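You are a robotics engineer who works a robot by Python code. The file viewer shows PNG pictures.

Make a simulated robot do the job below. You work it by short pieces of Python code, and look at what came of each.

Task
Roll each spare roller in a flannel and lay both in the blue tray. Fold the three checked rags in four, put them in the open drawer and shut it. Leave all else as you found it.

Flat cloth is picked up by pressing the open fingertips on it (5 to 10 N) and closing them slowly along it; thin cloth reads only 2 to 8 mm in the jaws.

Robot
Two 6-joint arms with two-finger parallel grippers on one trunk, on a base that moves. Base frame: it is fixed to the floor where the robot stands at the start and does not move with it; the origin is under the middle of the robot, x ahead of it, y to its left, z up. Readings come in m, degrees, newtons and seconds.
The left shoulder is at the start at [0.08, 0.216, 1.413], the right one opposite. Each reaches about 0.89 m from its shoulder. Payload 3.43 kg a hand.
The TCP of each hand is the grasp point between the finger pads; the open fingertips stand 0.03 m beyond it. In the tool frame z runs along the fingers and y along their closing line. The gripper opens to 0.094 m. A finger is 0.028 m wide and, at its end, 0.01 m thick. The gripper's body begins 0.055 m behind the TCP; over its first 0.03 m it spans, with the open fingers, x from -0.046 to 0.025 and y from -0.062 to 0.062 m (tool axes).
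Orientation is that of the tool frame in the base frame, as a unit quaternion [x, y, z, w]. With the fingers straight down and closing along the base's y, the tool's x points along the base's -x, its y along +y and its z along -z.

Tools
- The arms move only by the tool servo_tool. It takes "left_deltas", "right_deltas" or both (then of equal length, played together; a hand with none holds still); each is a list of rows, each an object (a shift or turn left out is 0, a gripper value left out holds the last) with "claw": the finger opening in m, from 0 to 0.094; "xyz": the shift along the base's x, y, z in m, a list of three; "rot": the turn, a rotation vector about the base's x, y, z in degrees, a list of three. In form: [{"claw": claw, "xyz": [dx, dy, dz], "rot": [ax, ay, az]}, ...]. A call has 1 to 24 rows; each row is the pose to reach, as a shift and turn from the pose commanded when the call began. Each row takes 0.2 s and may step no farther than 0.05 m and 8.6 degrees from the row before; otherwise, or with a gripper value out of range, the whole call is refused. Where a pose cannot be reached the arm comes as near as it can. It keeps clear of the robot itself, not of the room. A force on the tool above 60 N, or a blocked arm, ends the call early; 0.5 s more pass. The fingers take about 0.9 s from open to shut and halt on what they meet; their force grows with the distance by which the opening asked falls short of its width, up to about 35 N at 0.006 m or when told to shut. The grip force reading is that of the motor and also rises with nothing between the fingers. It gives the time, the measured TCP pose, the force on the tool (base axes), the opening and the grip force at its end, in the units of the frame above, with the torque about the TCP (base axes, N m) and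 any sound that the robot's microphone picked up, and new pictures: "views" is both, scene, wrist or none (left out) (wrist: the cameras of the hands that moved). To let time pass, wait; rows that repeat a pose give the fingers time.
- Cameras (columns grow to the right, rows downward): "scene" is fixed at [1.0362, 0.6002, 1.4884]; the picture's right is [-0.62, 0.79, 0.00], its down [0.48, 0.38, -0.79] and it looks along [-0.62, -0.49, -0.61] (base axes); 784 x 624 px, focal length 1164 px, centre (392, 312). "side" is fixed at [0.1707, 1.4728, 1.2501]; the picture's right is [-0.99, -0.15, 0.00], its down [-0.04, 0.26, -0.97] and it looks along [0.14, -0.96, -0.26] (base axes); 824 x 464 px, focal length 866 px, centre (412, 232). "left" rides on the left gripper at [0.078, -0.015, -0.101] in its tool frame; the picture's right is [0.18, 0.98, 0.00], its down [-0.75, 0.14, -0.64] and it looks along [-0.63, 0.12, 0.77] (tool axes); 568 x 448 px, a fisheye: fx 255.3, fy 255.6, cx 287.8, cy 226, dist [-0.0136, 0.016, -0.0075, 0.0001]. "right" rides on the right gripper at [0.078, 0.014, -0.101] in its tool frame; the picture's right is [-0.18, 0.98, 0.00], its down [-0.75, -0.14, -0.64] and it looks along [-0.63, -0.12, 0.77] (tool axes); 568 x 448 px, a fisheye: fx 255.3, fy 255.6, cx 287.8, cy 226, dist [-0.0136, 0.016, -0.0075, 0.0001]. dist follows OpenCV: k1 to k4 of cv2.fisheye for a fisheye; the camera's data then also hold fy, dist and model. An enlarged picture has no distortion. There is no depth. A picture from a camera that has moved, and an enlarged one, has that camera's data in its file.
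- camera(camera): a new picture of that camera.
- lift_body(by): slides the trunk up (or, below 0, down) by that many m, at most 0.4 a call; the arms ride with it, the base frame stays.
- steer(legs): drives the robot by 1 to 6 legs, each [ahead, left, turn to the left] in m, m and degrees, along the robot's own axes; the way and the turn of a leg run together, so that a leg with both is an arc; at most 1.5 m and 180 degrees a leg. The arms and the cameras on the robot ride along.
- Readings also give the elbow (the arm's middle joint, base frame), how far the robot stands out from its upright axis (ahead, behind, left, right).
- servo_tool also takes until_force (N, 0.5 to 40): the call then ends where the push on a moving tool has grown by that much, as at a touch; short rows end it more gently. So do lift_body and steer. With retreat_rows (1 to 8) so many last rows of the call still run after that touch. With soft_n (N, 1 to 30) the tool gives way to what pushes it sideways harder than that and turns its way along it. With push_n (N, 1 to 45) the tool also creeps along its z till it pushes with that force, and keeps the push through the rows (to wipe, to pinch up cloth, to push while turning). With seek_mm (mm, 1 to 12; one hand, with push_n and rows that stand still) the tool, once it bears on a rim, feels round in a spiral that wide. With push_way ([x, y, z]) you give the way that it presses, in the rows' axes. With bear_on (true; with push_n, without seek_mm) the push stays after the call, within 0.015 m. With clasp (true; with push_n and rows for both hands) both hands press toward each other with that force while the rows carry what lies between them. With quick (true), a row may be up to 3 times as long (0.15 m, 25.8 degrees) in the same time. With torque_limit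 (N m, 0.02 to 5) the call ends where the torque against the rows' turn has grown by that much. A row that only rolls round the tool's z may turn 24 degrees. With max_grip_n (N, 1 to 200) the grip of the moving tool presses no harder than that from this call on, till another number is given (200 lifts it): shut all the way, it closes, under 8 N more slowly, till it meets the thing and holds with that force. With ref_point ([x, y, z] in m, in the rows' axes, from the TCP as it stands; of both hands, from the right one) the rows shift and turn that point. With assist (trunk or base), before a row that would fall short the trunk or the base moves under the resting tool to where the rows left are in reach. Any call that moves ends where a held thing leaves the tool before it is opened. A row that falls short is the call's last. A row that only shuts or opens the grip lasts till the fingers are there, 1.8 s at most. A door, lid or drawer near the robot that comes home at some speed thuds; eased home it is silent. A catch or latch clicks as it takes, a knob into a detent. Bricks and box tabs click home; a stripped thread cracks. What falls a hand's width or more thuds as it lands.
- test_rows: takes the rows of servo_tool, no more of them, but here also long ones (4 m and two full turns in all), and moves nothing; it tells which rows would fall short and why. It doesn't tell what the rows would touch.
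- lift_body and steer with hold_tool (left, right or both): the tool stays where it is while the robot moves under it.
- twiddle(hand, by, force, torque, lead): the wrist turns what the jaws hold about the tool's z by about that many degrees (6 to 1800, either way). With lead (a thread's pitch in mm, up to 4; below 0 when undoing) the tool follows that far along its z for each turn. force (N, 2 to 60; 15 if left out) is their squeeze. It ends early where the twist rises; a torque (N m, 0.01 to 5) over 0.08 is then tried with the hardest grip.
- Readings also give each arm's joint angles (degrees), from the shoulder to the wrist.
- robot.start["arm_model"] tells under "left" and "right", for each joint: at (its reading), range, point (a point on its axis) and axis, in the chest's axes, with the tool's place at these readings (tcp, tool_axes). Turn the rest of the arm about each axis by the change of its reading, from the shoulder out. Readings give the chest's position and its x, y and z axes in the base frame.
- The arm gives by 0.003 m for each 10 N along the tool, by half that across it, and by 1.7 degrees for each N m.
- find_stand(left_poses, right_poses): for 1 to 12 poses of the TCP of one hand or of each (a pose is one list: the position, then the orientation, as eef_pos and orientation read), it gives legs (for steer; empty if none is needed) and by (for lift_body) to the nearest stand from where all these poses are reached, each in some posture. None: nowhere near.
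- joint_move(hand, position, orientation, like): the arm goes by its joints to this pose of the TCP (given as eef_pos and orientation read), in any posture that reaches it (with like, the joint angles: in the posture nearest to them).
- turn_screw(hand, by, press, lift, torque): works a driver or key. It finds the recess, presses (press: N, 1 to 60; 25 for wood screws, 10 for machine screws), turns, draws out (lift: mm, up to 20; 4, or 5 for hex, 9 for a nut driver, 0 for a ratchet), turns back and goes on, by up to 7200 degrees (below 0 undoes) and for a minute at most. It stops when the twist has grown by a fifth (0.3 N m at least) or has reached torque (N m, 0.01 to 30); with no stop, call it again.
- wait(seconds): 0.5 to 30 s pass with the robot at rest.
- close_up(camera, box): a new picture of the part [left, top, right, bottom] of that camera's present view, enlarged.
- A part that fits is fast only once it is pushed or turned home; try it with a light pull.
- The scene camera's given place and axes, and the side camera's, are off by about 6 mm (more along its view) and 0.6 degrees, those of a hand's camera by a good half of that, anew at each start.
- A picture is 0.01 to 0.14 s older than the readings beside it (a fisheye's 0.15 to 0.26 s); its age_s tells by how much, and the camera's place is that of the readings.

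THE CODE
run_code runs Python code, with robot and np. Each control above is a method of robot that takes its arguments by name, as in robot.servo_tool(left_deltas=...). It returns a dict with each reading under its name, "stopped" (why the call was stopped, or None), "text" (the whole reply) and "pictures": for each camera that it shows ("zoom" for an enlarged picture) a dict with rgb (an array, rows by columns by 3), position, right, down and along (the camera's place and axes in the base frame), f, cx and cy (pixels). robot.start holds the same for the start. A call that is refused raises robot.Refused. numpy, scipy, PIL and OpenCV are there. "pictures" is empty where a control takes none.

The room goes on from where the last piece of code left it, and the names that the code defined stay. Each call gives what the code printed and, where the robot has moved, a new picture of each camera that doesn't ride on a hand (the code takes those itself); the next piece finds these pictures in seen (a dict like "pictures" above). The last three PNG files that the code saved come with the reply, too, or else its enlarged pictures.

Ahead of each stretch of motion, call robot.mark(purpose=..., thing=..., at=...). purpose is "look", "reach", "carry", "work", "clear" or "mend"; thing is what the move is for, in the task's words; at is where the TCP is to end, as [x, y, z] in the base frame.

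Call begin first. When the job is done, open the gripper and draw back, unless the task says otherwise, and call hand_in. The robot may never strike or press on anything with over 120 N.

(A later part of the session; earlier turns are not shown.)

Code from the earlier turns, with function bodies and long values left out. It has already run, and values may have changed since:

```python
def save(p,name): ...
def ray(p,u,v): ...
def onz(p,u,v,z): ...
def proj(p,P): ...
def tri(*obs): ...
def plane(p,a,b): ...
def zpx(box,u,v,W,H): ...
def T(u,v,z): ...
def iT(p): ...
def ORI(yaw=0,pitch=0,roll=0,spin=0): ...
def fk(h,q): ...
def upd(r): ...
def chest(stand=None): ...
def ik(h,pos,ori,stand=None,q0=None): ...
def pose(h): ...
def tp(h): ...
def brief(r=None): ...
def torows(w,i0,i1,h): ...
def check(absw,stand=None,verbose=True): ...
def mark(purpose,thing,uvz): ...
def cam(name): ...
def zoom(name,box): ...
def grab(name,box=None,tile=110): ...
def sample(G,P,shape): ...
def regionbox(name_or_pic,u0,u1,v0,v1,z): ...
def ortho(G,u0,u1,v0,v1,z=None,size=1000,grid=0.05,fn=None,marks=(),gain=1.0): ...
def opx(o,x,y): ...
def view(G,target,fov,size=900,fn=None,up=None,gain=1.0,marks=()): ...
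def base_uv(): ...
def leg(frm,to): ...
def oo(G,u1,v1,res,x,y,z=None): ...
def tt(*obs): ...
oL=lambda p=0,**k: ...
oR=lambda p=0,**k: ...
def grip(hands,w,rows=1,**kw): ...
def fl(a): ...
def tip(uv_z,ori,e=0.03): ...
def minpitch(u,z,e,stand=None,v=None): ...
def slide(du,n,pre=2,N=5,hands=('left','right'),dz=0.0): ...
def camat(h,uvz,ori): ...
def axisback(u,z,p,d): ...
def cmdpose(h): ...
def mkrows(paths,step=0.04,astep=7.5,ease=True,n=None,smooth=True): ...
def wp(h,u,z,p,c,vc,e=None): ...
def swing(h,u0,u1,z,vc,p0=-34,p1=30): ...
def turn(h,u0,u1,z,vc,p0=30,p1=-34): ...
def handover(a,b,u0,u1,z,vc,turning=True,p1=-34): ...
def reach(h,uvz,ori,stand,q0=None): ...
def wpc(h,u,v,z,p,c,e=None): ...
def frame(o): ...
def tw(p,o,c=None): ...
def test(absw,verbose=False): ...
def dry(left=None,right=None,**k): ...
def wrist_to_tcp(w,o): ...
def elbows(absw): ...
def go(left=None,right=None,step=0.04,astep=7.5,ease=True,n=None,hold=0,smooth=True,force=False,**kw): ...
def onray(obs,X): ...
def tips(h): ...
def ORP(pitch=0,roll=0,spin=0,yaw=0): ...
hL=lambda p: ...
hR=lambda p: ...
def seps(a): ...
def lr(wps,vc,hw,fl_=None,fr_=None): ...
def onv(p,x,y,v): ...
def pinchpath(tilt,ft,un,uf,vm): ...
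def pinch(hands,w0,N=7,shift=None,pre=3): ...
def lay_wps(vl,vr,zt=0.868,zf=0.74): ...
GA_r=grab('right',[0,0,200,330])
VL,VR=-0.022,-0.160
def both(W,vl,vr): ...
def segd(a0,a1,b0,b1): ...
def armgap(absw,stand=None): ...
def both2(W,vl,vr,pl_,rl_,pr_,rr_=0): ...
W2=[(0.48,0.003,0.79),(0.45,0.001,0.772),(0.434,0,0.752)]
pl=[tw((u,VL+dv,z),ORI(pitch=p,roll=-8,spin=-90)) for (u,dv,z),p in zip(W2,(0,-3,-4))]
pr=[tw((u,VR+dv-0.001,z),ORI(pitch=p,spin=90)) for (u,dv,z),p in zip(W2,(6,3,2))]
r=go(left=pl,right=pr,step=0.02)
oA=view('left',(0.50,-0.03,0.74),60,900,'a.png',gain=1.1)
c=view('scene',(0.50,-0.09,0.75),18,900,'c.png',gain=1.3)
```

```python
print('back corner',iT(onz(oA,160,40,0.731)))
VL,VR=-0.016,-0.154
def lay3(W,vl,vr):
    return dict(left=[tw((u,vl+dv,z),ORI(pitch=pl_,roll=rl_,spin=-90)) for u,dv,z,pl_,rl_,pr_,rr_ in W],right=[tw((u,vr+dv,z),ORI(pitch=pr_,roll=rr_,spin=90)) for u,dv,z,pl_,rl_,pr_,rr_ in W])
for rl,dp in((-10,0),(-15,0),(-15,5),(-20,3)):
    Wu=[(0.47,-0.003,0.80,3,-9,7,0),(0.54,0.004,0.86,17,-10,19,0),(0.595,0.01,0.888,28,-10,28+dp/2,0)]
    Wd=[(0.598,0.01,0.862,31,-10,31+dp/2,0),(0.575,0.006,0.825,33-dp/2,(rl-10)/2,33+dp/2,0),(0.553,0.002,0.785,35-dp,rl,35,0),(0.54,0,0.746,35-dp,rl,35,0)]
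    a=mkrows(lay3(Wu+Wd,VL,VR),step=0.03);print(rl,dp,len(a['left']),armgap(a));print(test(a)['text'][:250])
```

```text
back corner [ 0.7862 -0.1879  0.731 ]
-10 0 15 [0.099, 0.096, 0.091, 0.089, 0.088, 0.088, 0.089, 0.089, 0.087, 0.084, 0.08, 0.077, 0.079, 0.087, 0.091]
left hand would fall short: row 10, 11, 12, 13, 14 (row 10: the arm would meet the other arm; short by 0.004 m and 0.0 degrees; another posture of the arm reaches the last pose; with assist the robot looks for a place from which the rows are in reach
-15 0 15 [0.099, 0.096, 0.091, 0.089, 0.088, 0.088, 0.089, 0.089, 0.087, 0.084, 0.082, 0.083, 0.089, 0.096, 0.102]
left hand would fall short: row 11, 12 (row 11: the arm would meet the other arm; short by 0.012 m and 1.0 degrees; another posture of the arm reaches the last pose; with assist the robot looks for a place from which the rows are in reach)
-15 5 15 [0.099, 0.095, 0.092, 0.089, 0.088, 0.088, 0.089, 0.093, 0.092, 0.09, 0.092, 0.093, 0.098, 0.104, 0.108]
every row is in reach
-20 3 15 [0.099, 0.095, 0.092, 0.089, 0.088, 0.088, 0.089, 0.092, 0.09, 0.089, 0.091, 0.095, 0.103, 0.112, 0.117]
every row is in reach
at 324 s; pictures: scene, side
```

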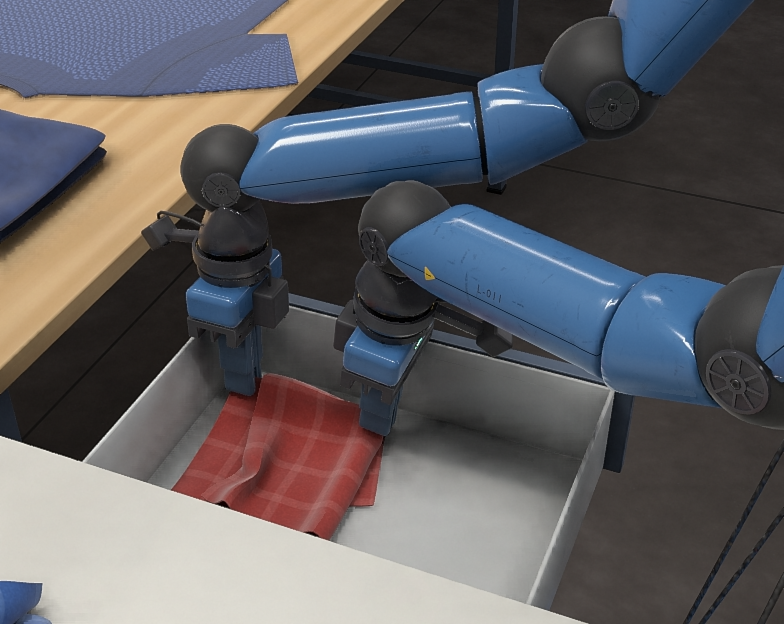

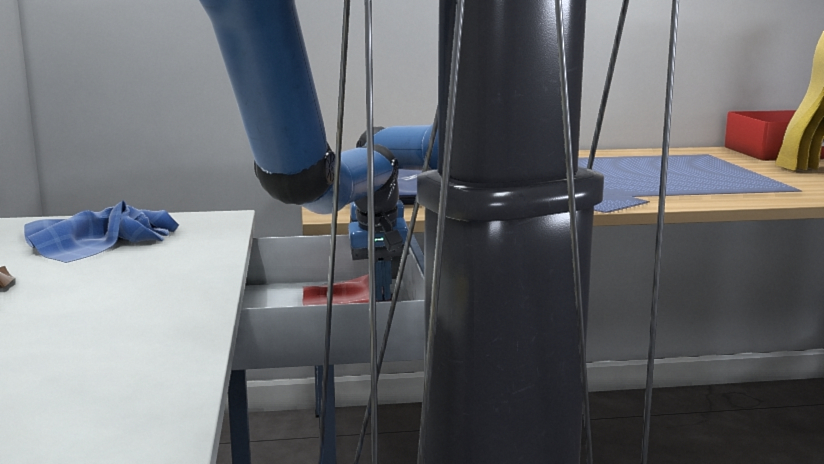

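```python
mark('mend','red checked rag',(0.58,VL,0.915))
Wu=[(0.47,-0.003,0.80,3,-9,7,0),(0.54,0.004,0.86,17,-10,20,0),(0.595,0.01,0.888,28,-11,31,0)]
r=go(**lay3(Wu,VL,VR),step=0.025);brief(r)
oA=view('left',(0.60,-0.02,0.78),60,800,'a.png',gain=1.2)
oB=view('right',(0.60,-0.14,0.78),60,800,'b.png',gain=1.3)
c=view('side',(0.58,-0.03,0.82),9,800,'c.png',gain=1.4)
```

```text
left uvz [ 0.5813 -0.0003  0.9144] z [ 0.47 -0.17 -0.87] y [0.88 0.09 0.46] open 0.0023 grip 5.4 F [-2.4 -1.  -0.3] q [-39.2, 13.9, 0.0, 93.8, -31.0, -105.5, 13.8]
right uvz [ 0.5799 -0.1441  0.9141] z [ 0.51 -0.   -0.86] y [-0.86 -0.   -0.51] open 0.0026 grip 35.3 F [ 1.5  0.1 -2.2] q [-9.9, 25.9, 0.0, 75.4, 26.6, -85.6, -149.3]
chest [0.4058 0.4486 1.3745] head -54.8 t 326.1
  > left joints allow a turn about the tool's z of: [180.0, -150.0]
  > right joints allow a turn about the tool's z of: [320.0, -20.0]
at 328 s; pictures: scene, side, a.png, b.png, c.png
```

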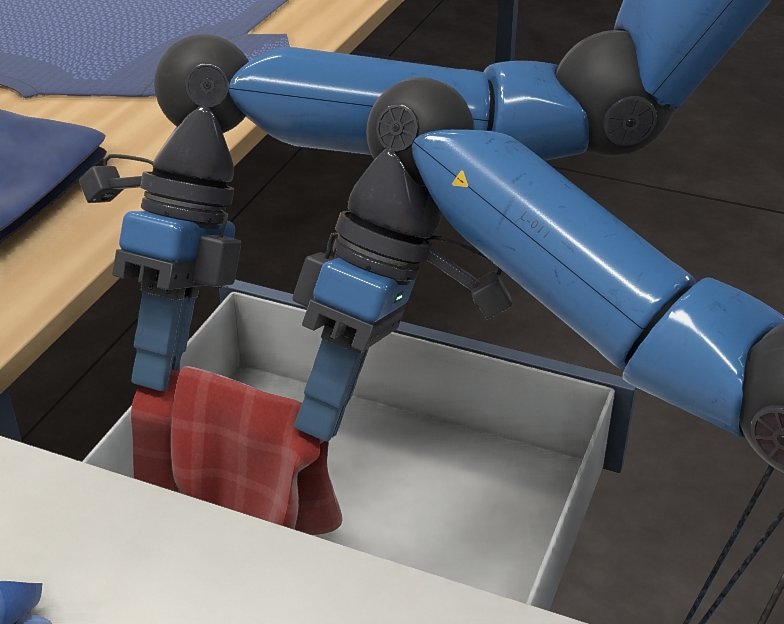

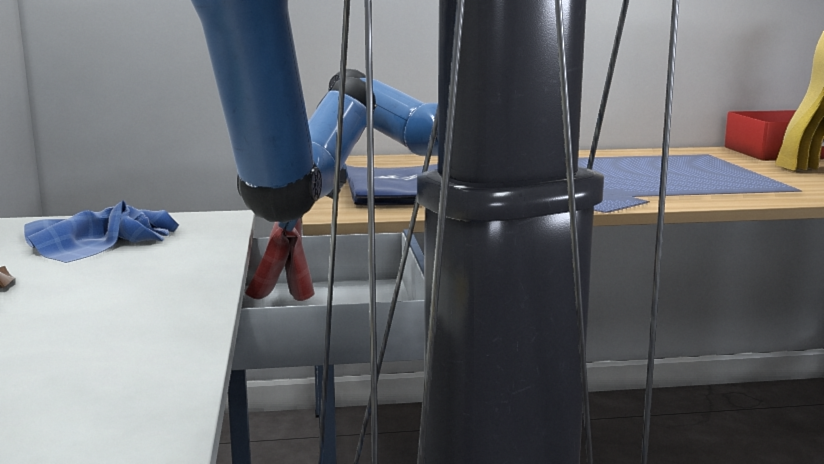

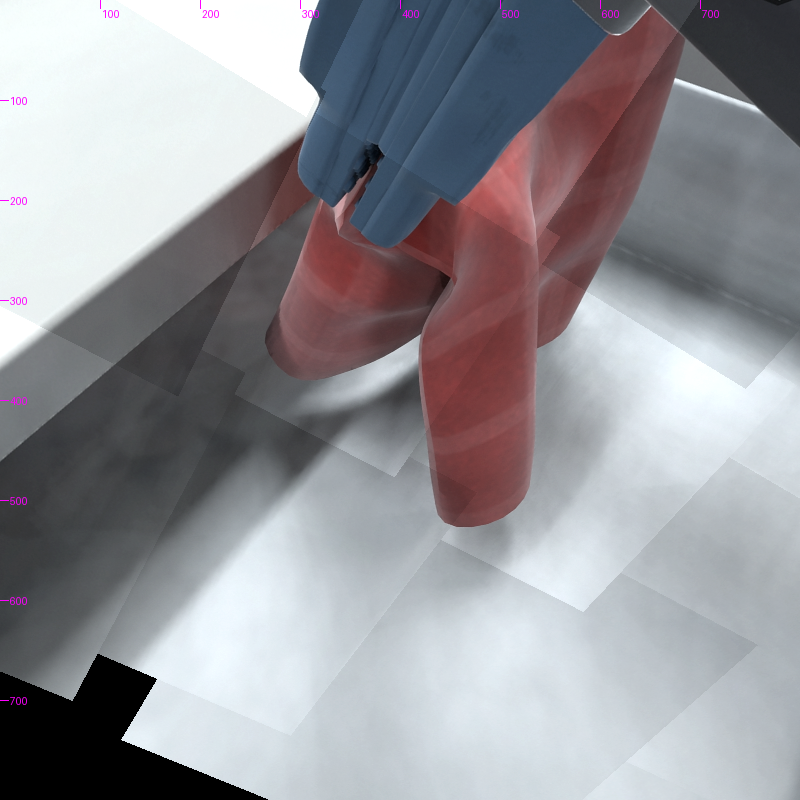

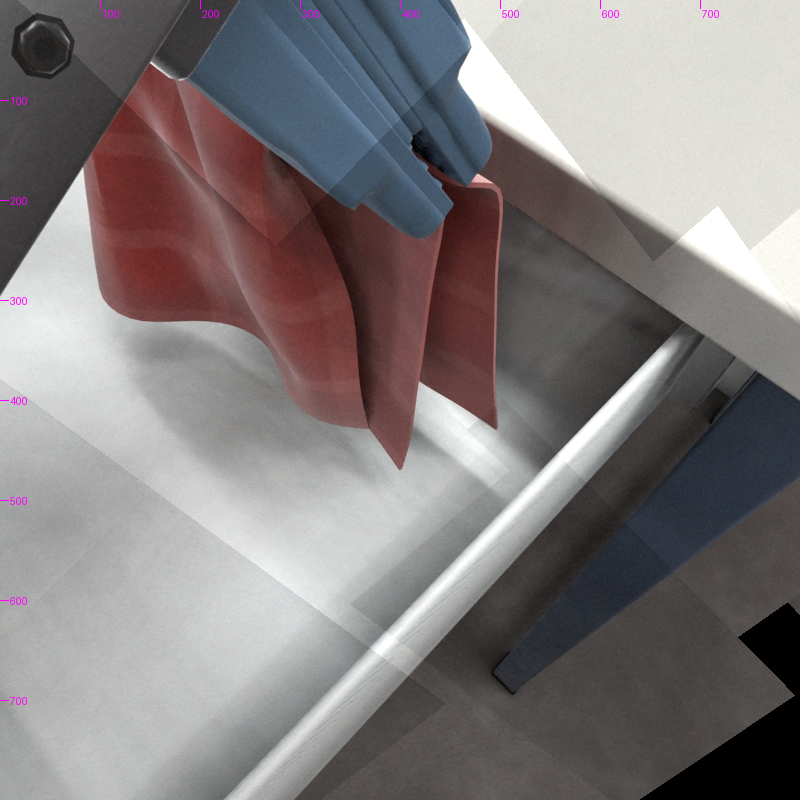

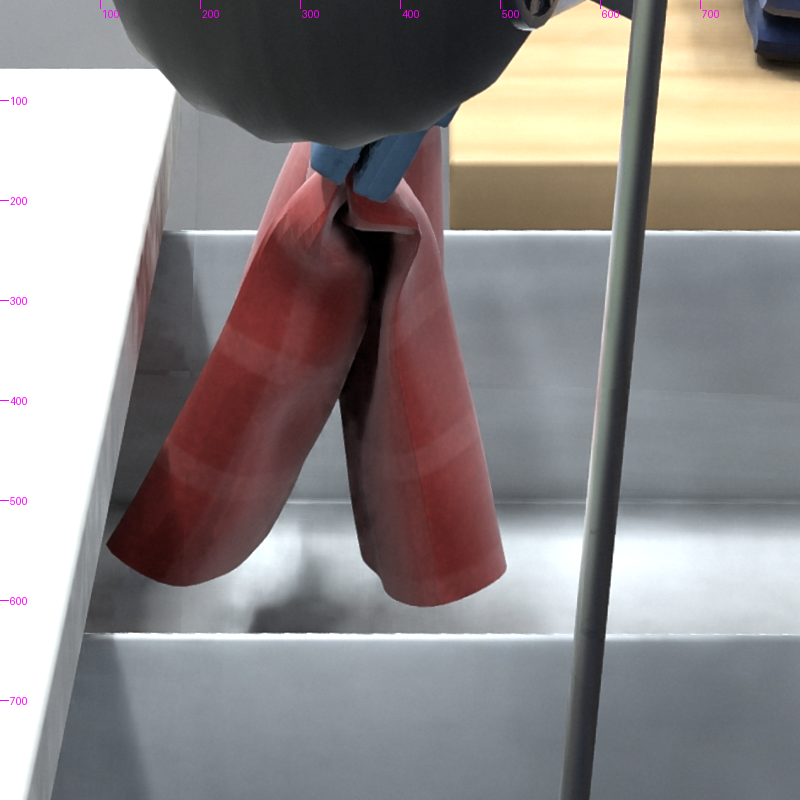

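```python
mark('mend','red checked rag',(0.51,VL,0.78))
Wd=[(0.622,0.008,0.872,30,-12,33,0),(0.575,0.005,0.858,30,-15,34,0),(0.545,0.002,0.83,31,-17,35,0),(0.532,0.0,0.79,32,-18,35,0),(0.53,0,0.757,32,-18,35,0)]
w=lay3(Wd,VL,VR);print(armgap(mkrows(w,step=0.02)))
r=go(**w,step=0.02);brief(r)
oA=view('left',(0.58,-0.02,0.74),60,800,'a.png',gain=1.3)
oB=view('right',(0.58,-0.14,0.75),60,800,'b.png',gain=1.4)
c=view('side',(0.56,-0.03,0.79),9,800,'c.png',gain=1.4)
```

```text
[0.096, 0.098, 0.101, 0.101, 0.097, 0.093, 0.089, 0.087, 0.088, 0.092, 0.099, 0.103]
left uvz [ 0.5135 -0.0082  0.7804] z [ 0.53 -0.26 -0.8 ] y [0.85 0.17 0.51] open 0.0023 grip 5.0 F [-1.1 -0.7  1.9] q [-49.3, 19.7, 0.0, 58.8, -36.6, -83.0, 41.8]
right uvz [ 0.5127 -0.1534  0.781 ] z [ 0.58 -0.   -0.82] y [-0.82 -0.   -0.58] open 0.0026 grip 35.0 F [ 1.1 -0.4 -1.7] q [-1.0, 24.8, 0.0, 51.3, 35.9, -67.1, -171.7]
chest [0.4058 0.4484 1.3745] head -54.8 t 330.1
  > left joints allow a turn about the tool's z of: [210.0, -130.0]
  > right joints allow a turn about the tool's z of: [340.0, 0.0]
at 330 s; pictures: scene, side, a.png, b.png, c.png
```

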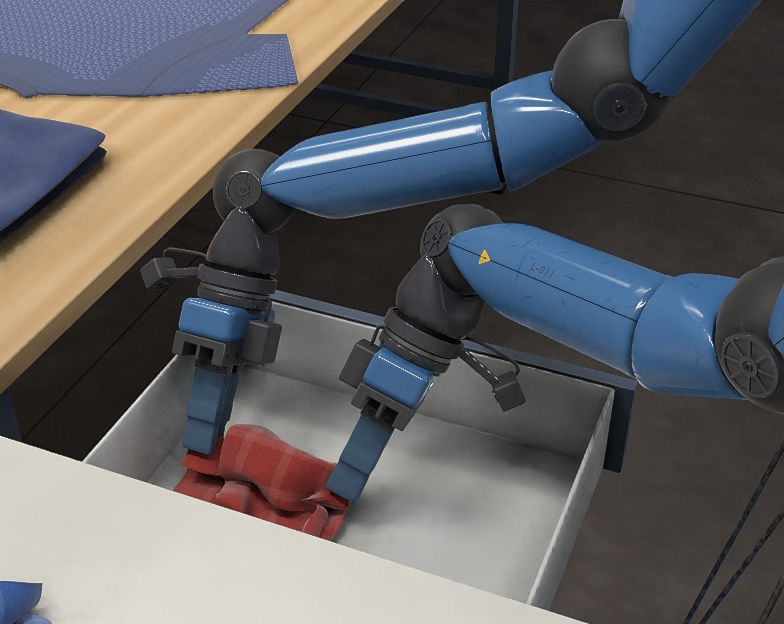

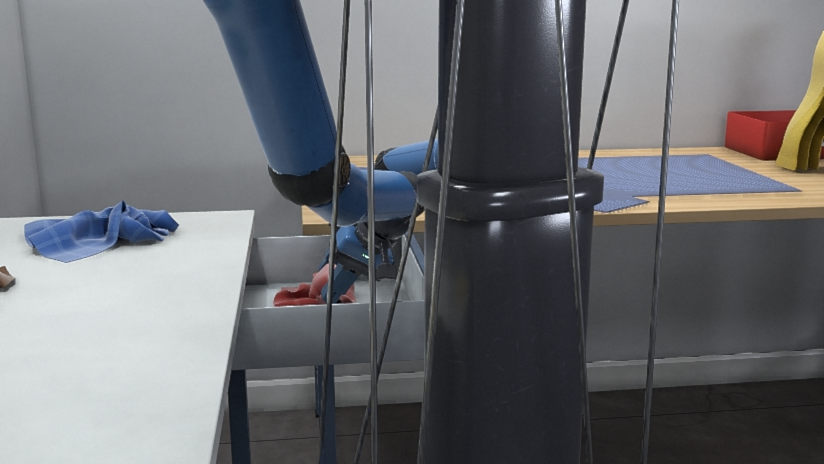

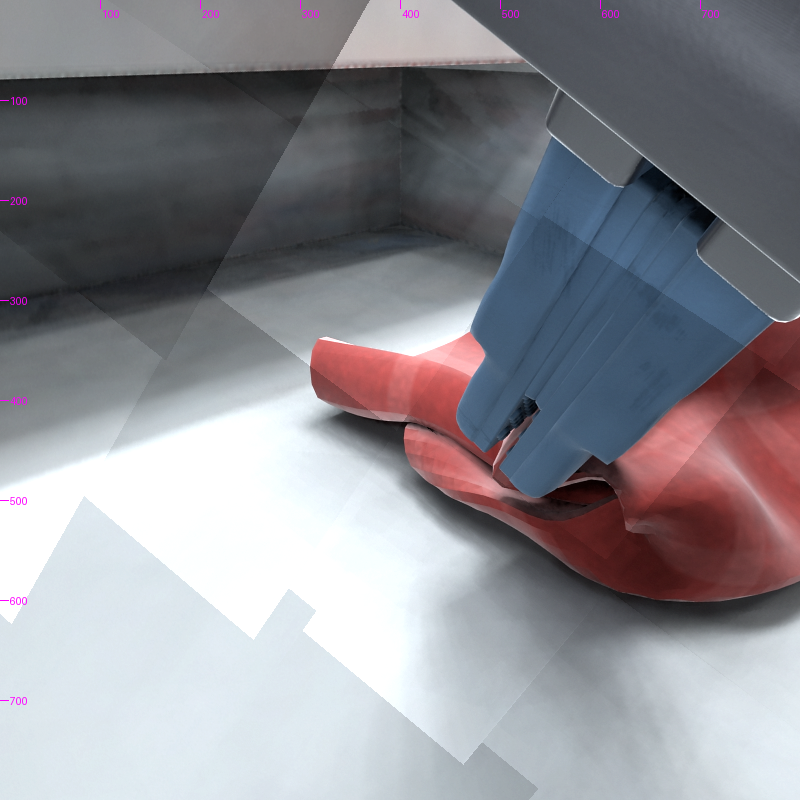

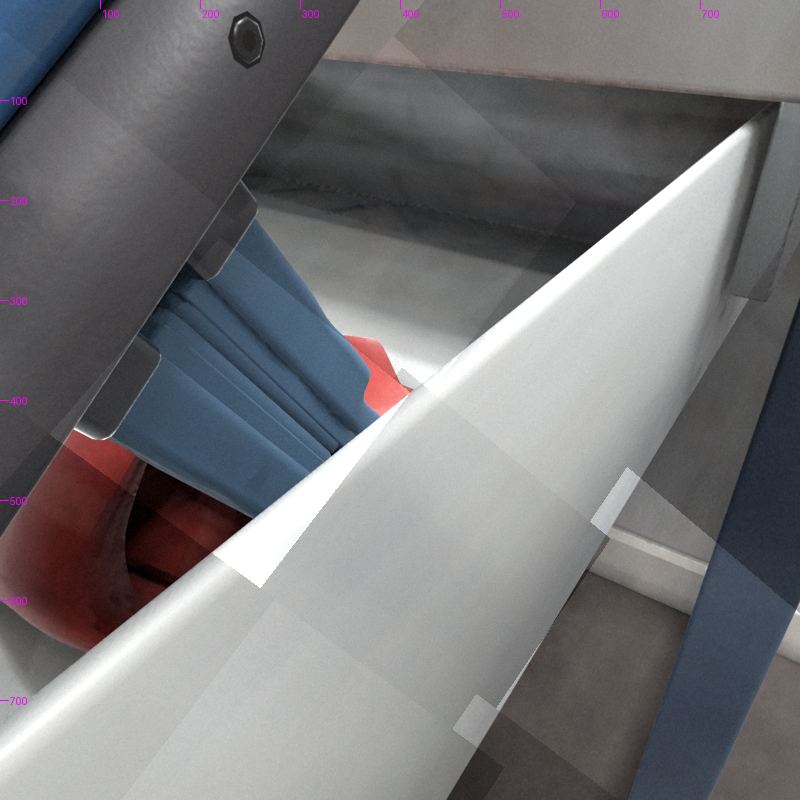

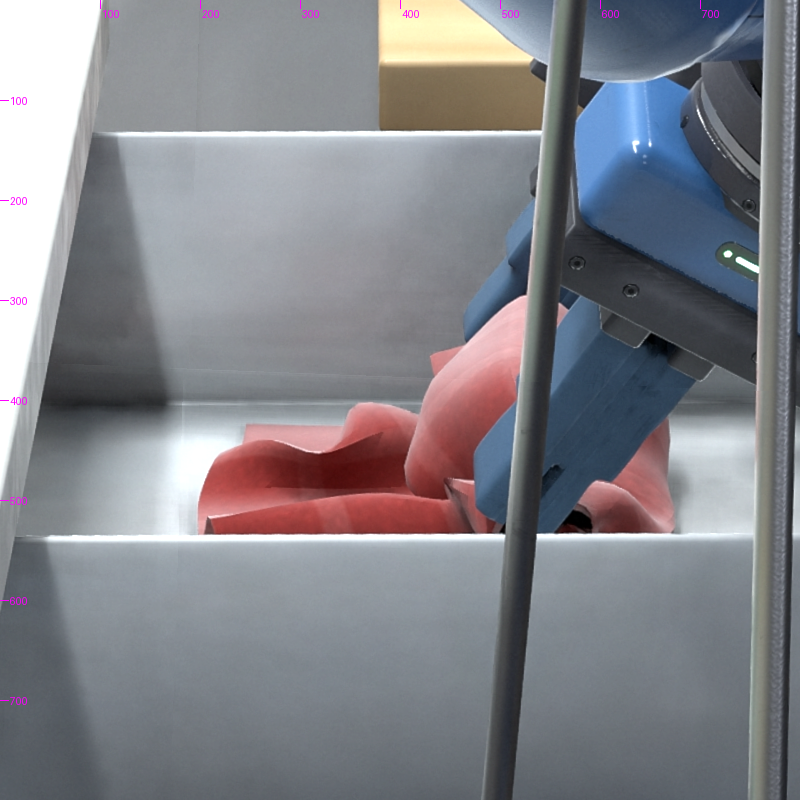

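```python
mark('mend','red checked rag',(0.46,VL,0.805))
Wd=[(0.512,0,0.775,28,-16,31,0),(0.485,0,0.781,22,-14,24,0),(0.466,0,0.778,18,-13,20,0)]
w=lay3(Wd,VL,VR);print(armgap(mkrows(w,step=0.02)))
r=go(**w,step=0.02);brief(r)
oA=view('left',(0.54,-0.02,0.74),60,800,'a.png',gain=1.3)
oB=view('right',(0.52,-0.14,0.75),60,800,'b.png',gain=1.4)
c=view('scene',(0.52,-0.09,0.75),18,900,'c.png',gain=1.3)
```

```text
[0.102, 0.097, 0.089, 0.081, 0.077, 0.075]
left rows 5 maxerr 0.0 bad [] qmin [-49.7  19.1   0.   58.6 -36.7 -87.1  34. ] qmax [-49.2  20.3   0.   67.4 -22.1 -82.9  41.8] maxdq 4.1
right rows 5 maxerr 0.0 bad [] qmin [  -1.    21.5    0.    51.2   19.1  -81.  -171.8] qmax [   0.1   24.8    0.    65.7   35.9  -67.  -162.9] maxdq 5.1
left elbow radius [0.206, 0.206, 0.205, 0.205, 0.206, 0.206]
right elbow radius [0.34, 0.337, 0.332, 0.329, 0.328, 0.328]
Traceback (most recent call last):
  File "code113", line 5, in <module>
    r=go(**w,step=0.02);brief(r)
  File "code64", line 8, in go
    check(absw);elbows(absw);raise RuntimeError(t['text'])
                             ^^^^^^^^^^^^^^^^^^^^^^^^^^^^^
RuntimeError: left hand would fall short: row 3, 4, 5 (row 3: the arm would meet the other arm; short by 0.012 m and 3.0 degrees; the last pose is in reach with the trunk moved by -0.15 m; with assist the robot looks for a place from which the rows are in reach)
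at 330 s; pictures: scene, side
```

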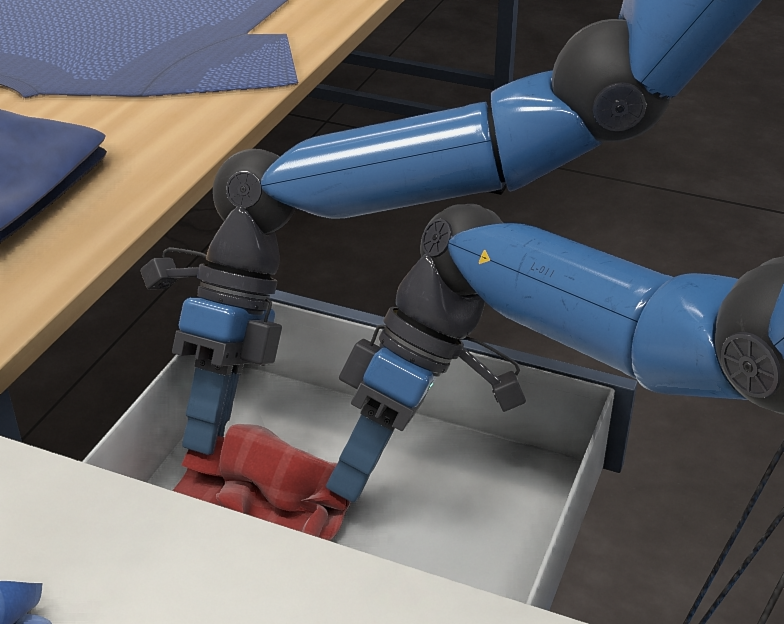

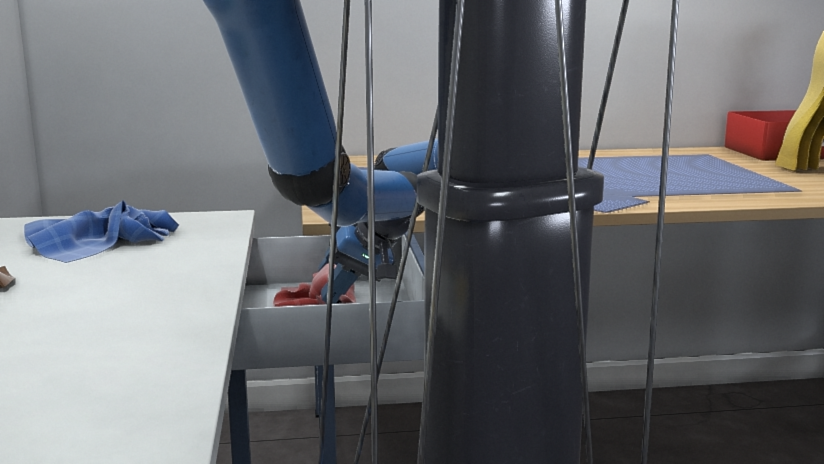

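```python
Wd=[(0.512,0,0.775,27,-18,31,0),(0.487,0,0.781,20,-18,25,0),(0.468,0,0.778,16,-18,22,0)]
w=lay3(Wd,VL,VR);print(armgap(mkrows(w,step=0.02)))
r=go(**w,step=0.02);brief(r)
oA=view('left',(0.54,-0.02,0.74),60,800,'a.png',gain=1.3)
oB=view('right',(0.52,-0.14,0.75),60,800,'b.png',gain=1.4)
c=view('scene',(0.52,-0.09,0.75),18,900,'c.png',gain=1.3)
```

```text
[0.102, 0.099, 0.095, 0.093, 0.094, 0.095]
left uvz [ 0.4599 -0.0073  0.8057] z [ 0.27 -0.3  -0.92] y [0.96 0.08 0.26] open 0.0023 grip 4.7 F [-1.  -0.4 -0.3] q [-49.8, 16.2, 0.0, 72.6, -22.9, -82.2, 34.9]
right uvz [ 0.4569 -0.1547  0.8056] z [ 0.38  0.   -0.93] y [-0.93  0.01 -0.38] open 0.0026 grip 35.0 F [ 1.5 -0.1 -1.1] q [0.8, 21.5, 0.0, 65.2, 21.4, -80.3, -164.0]
chest [0.4058 0.4486 1.3745] head -54.8 t 331.6
  > left joints allow a turn about the tool's z of: [200.0, -130.0]
  > right joints allow a turn about the tool's z of: [330.0, 0.0]
at 332 s; pictures: scene, side, a.png, b.png, c.png
```

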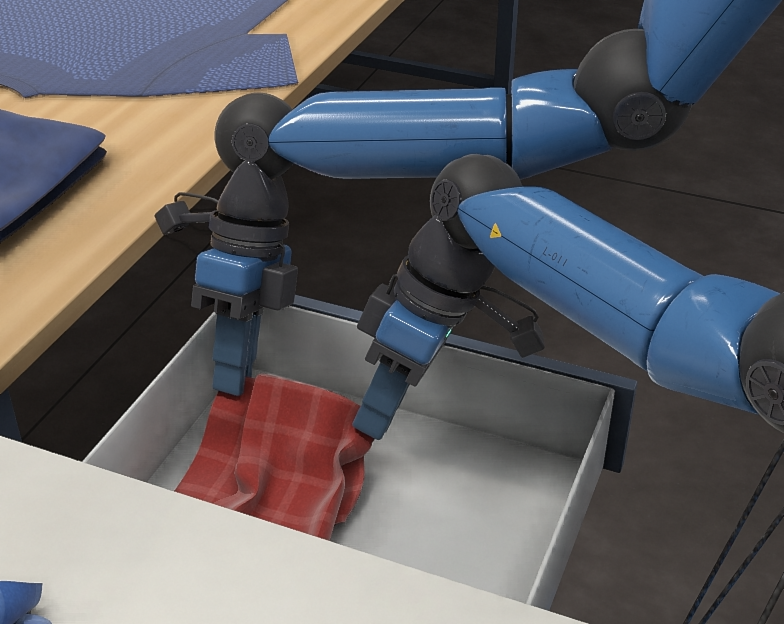

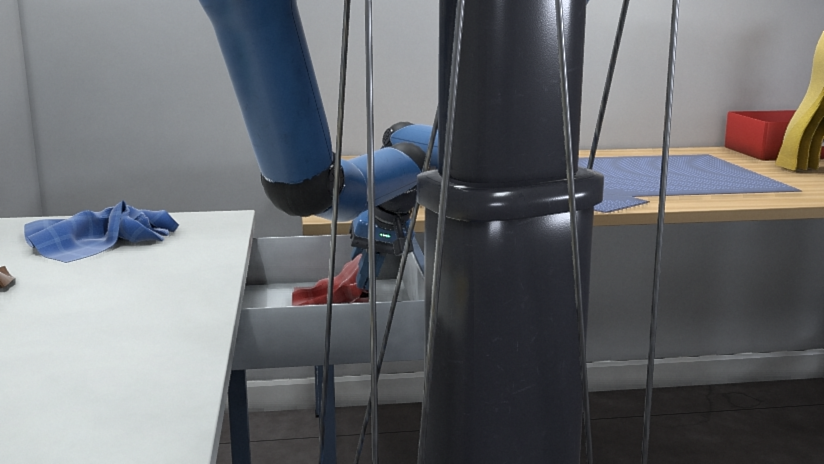

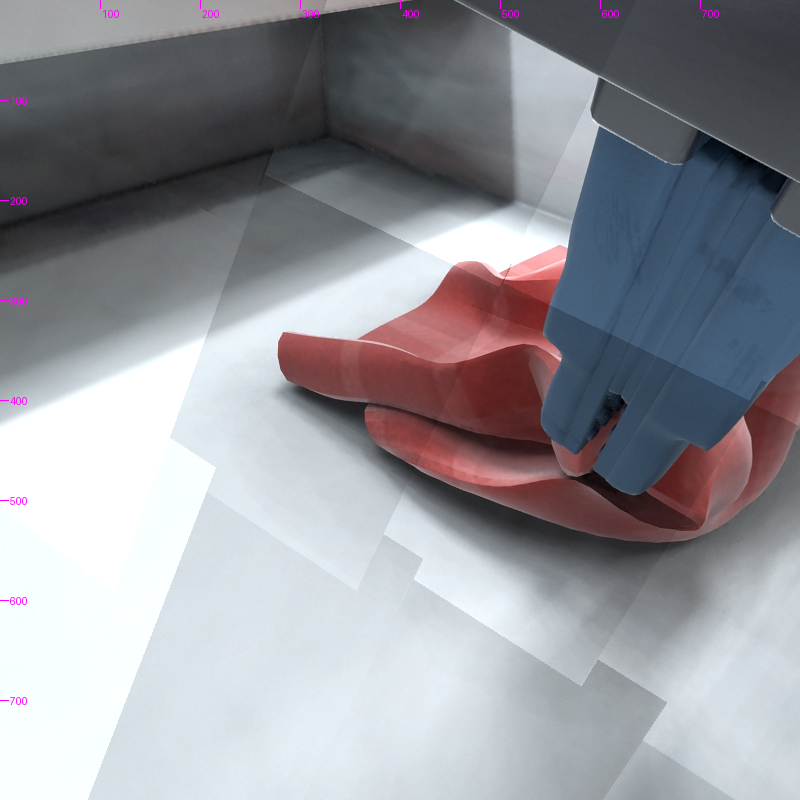

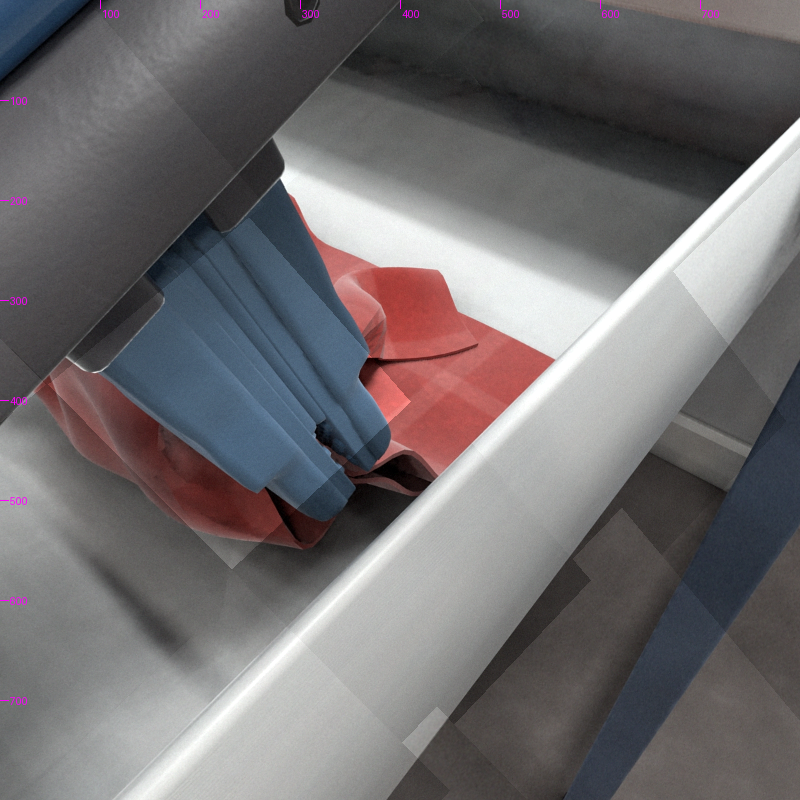

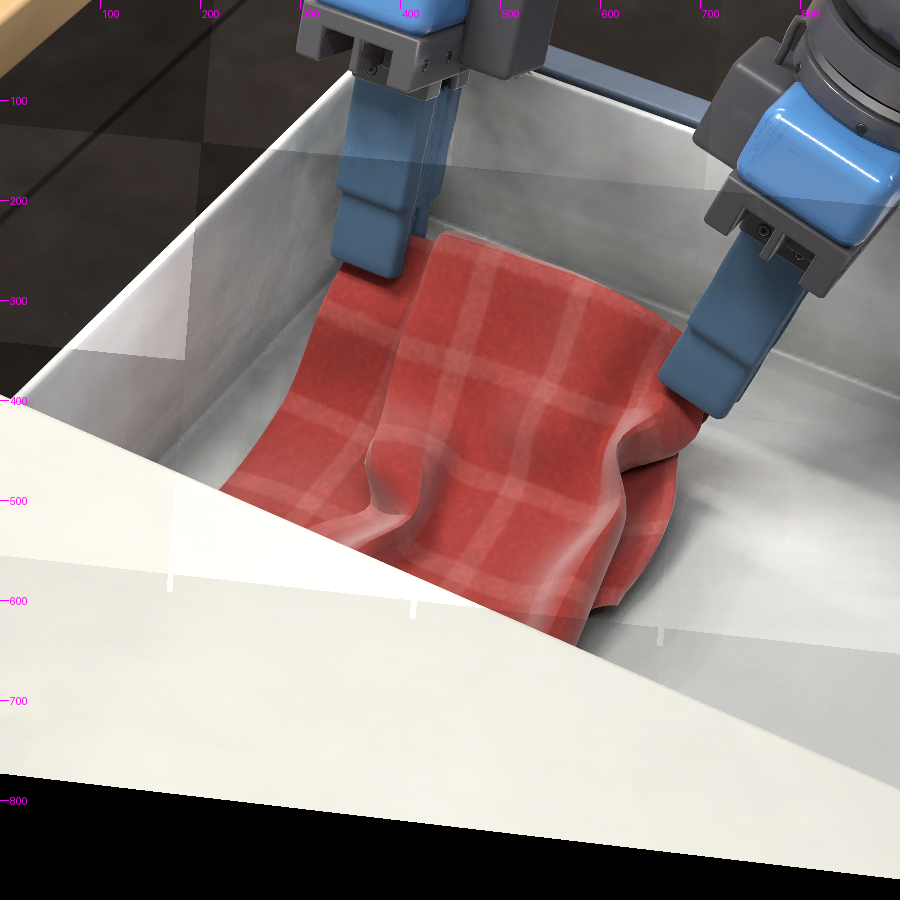

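```python
mark('clear','red checked rag',(0.45,VL+0.02,0.90))
Wd=[(0.452,0,0.769,8,-14,12,0),(0.434,0,0.758,0,-11,4,0),(0.433,0,0.775,0,-11,3,0),(0.45,0.0,0.87,0,-11,3,0)]
w=lay3(Wd,VL,VR);print(armgap(mkrows(w,step=0.025)), test(mkrows(w,step=0.025))['text'][:200])
r=grip(['left','right'],0.03)
r=go(**w,step=0.025);brief(r)
oA=ortho('left',0.37,0.67,-0.21,0.09,z=0.737,fn='a.png',grid=0.02,gain=1.2,size=800)
oB=ortho('right',0.37,0.67,-0.21,0.09,z=0.737,fn='b.png',grid=0.02,gain=1.3,size=800)
c=view('scene',(0.50,-0.09,0.75),18,900,'c.png',gain=1.3)
```

```text
[0.095, 0.095, 0.091, 0.093, 0.088, 0.084, 0.083, 0.083, 0.085, 0.085] every row is in reach
left uvz [ 0.4503 -0.01    0.8991] z [-0.   -0.19 -0.98] y [ 1.   -0.01 -0.  ] open 0.0304 grip 0.0 F [-1.7  1.3 -3.1] q [-43.2, 16.8, 0.0, 91.0, -4.5, -97.8, 22.8]
right uvz [ 0.4481 -0.1534  0.8996] z [ 0.05  0.   -1.  ] y [-1.   -0.   -0.05] open 0.0296 grip 0.0 F [ 0.2 -1.  -2. ] q [-5.6, 24.7, 0.0, 79.8, 2.8, -103.3, -154.9]
chest [0.4056 0.4484 1.3745] head -54.8 t 334.7
  > left joints allow a turn about the tool's z of: [190.0, -40.0]
  > right joints allow a turn about the tool's z of: [320.0, -10.0]
at 335 s; pictures: scene, side, a.png, b.png, c.png
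```

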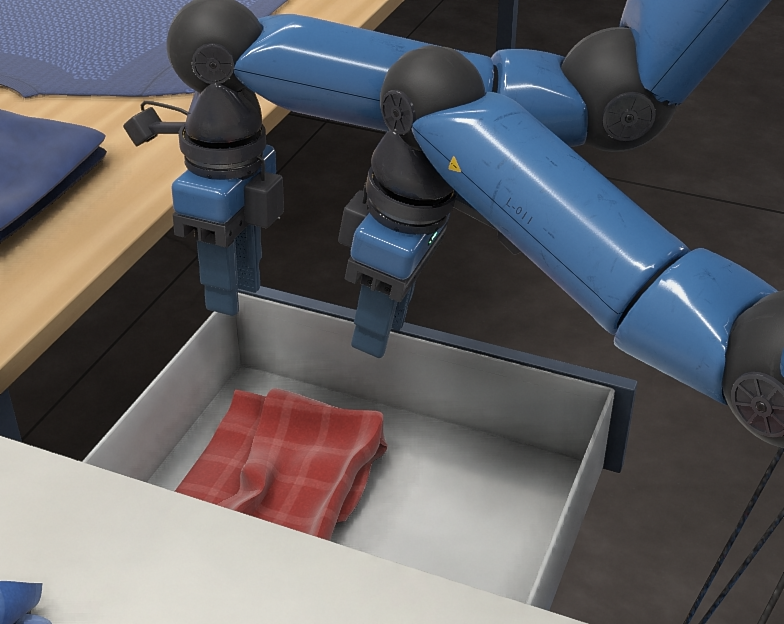

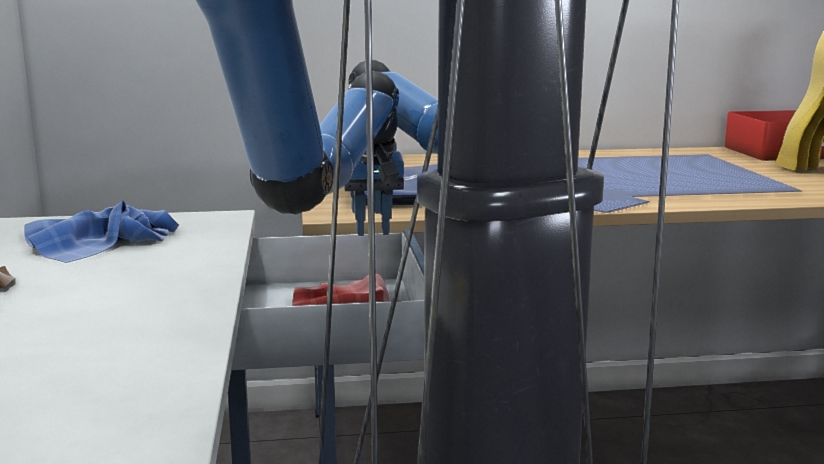

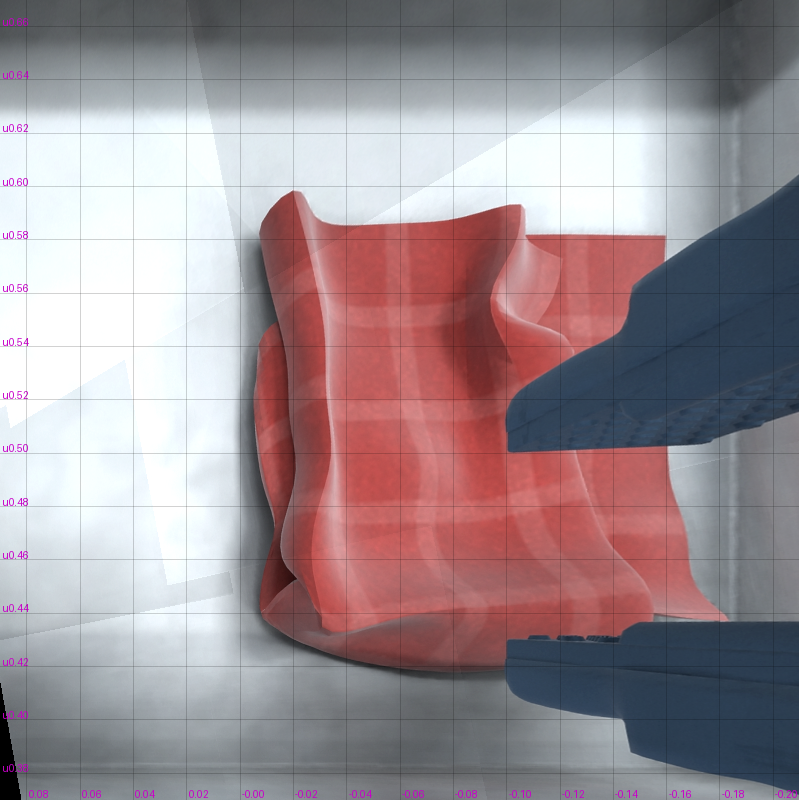

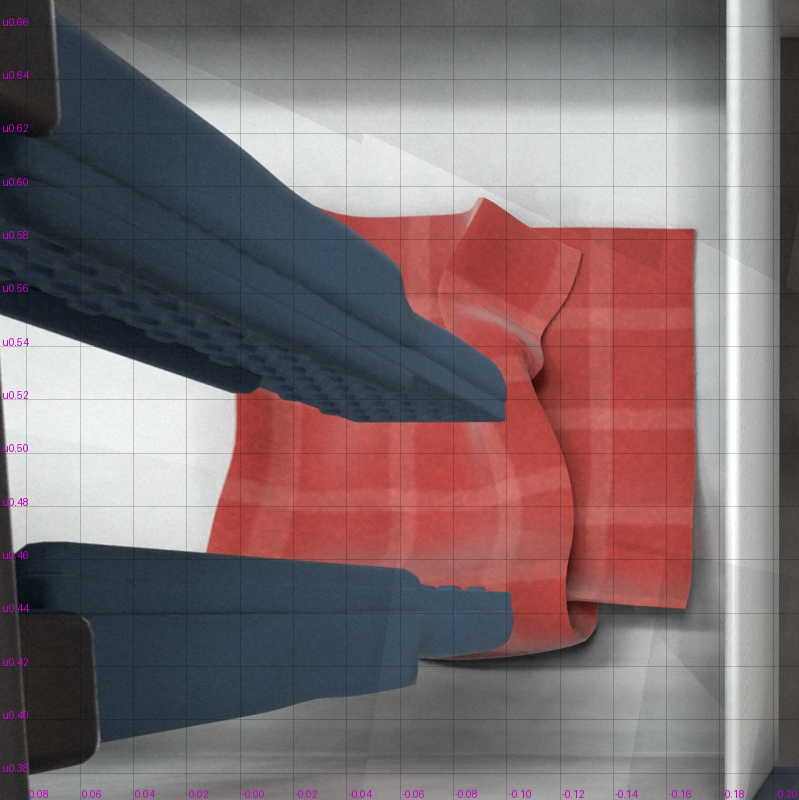

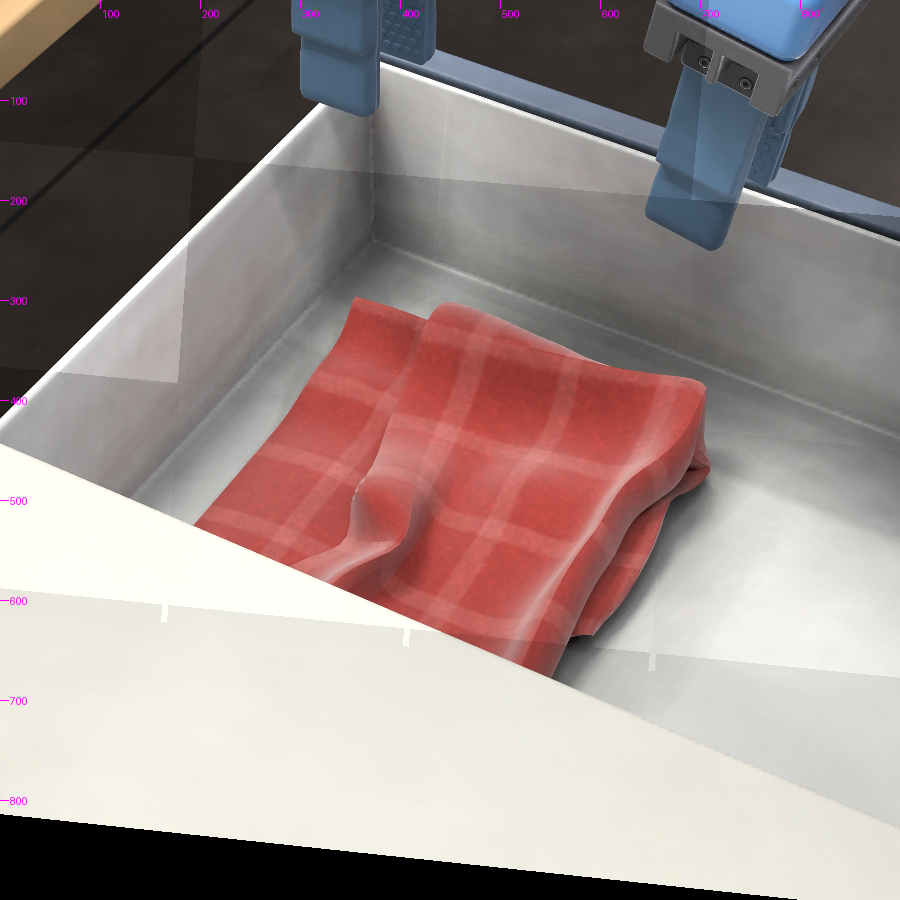

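```python
vb=view(GA_r,(0.92,-0.09,0.86),45,1000,'a.png',gain=1.4)
vb2=view('side',(0.92,-0.09,0.87),12,1000,'b.png',gain=1.3)
vbr=view(GA_r,(1.09,0.12,0.86),28,1000,'c.png',gain=1.5)
```

```text
at 335 s; pictures: a.png, b.png, c.png
```

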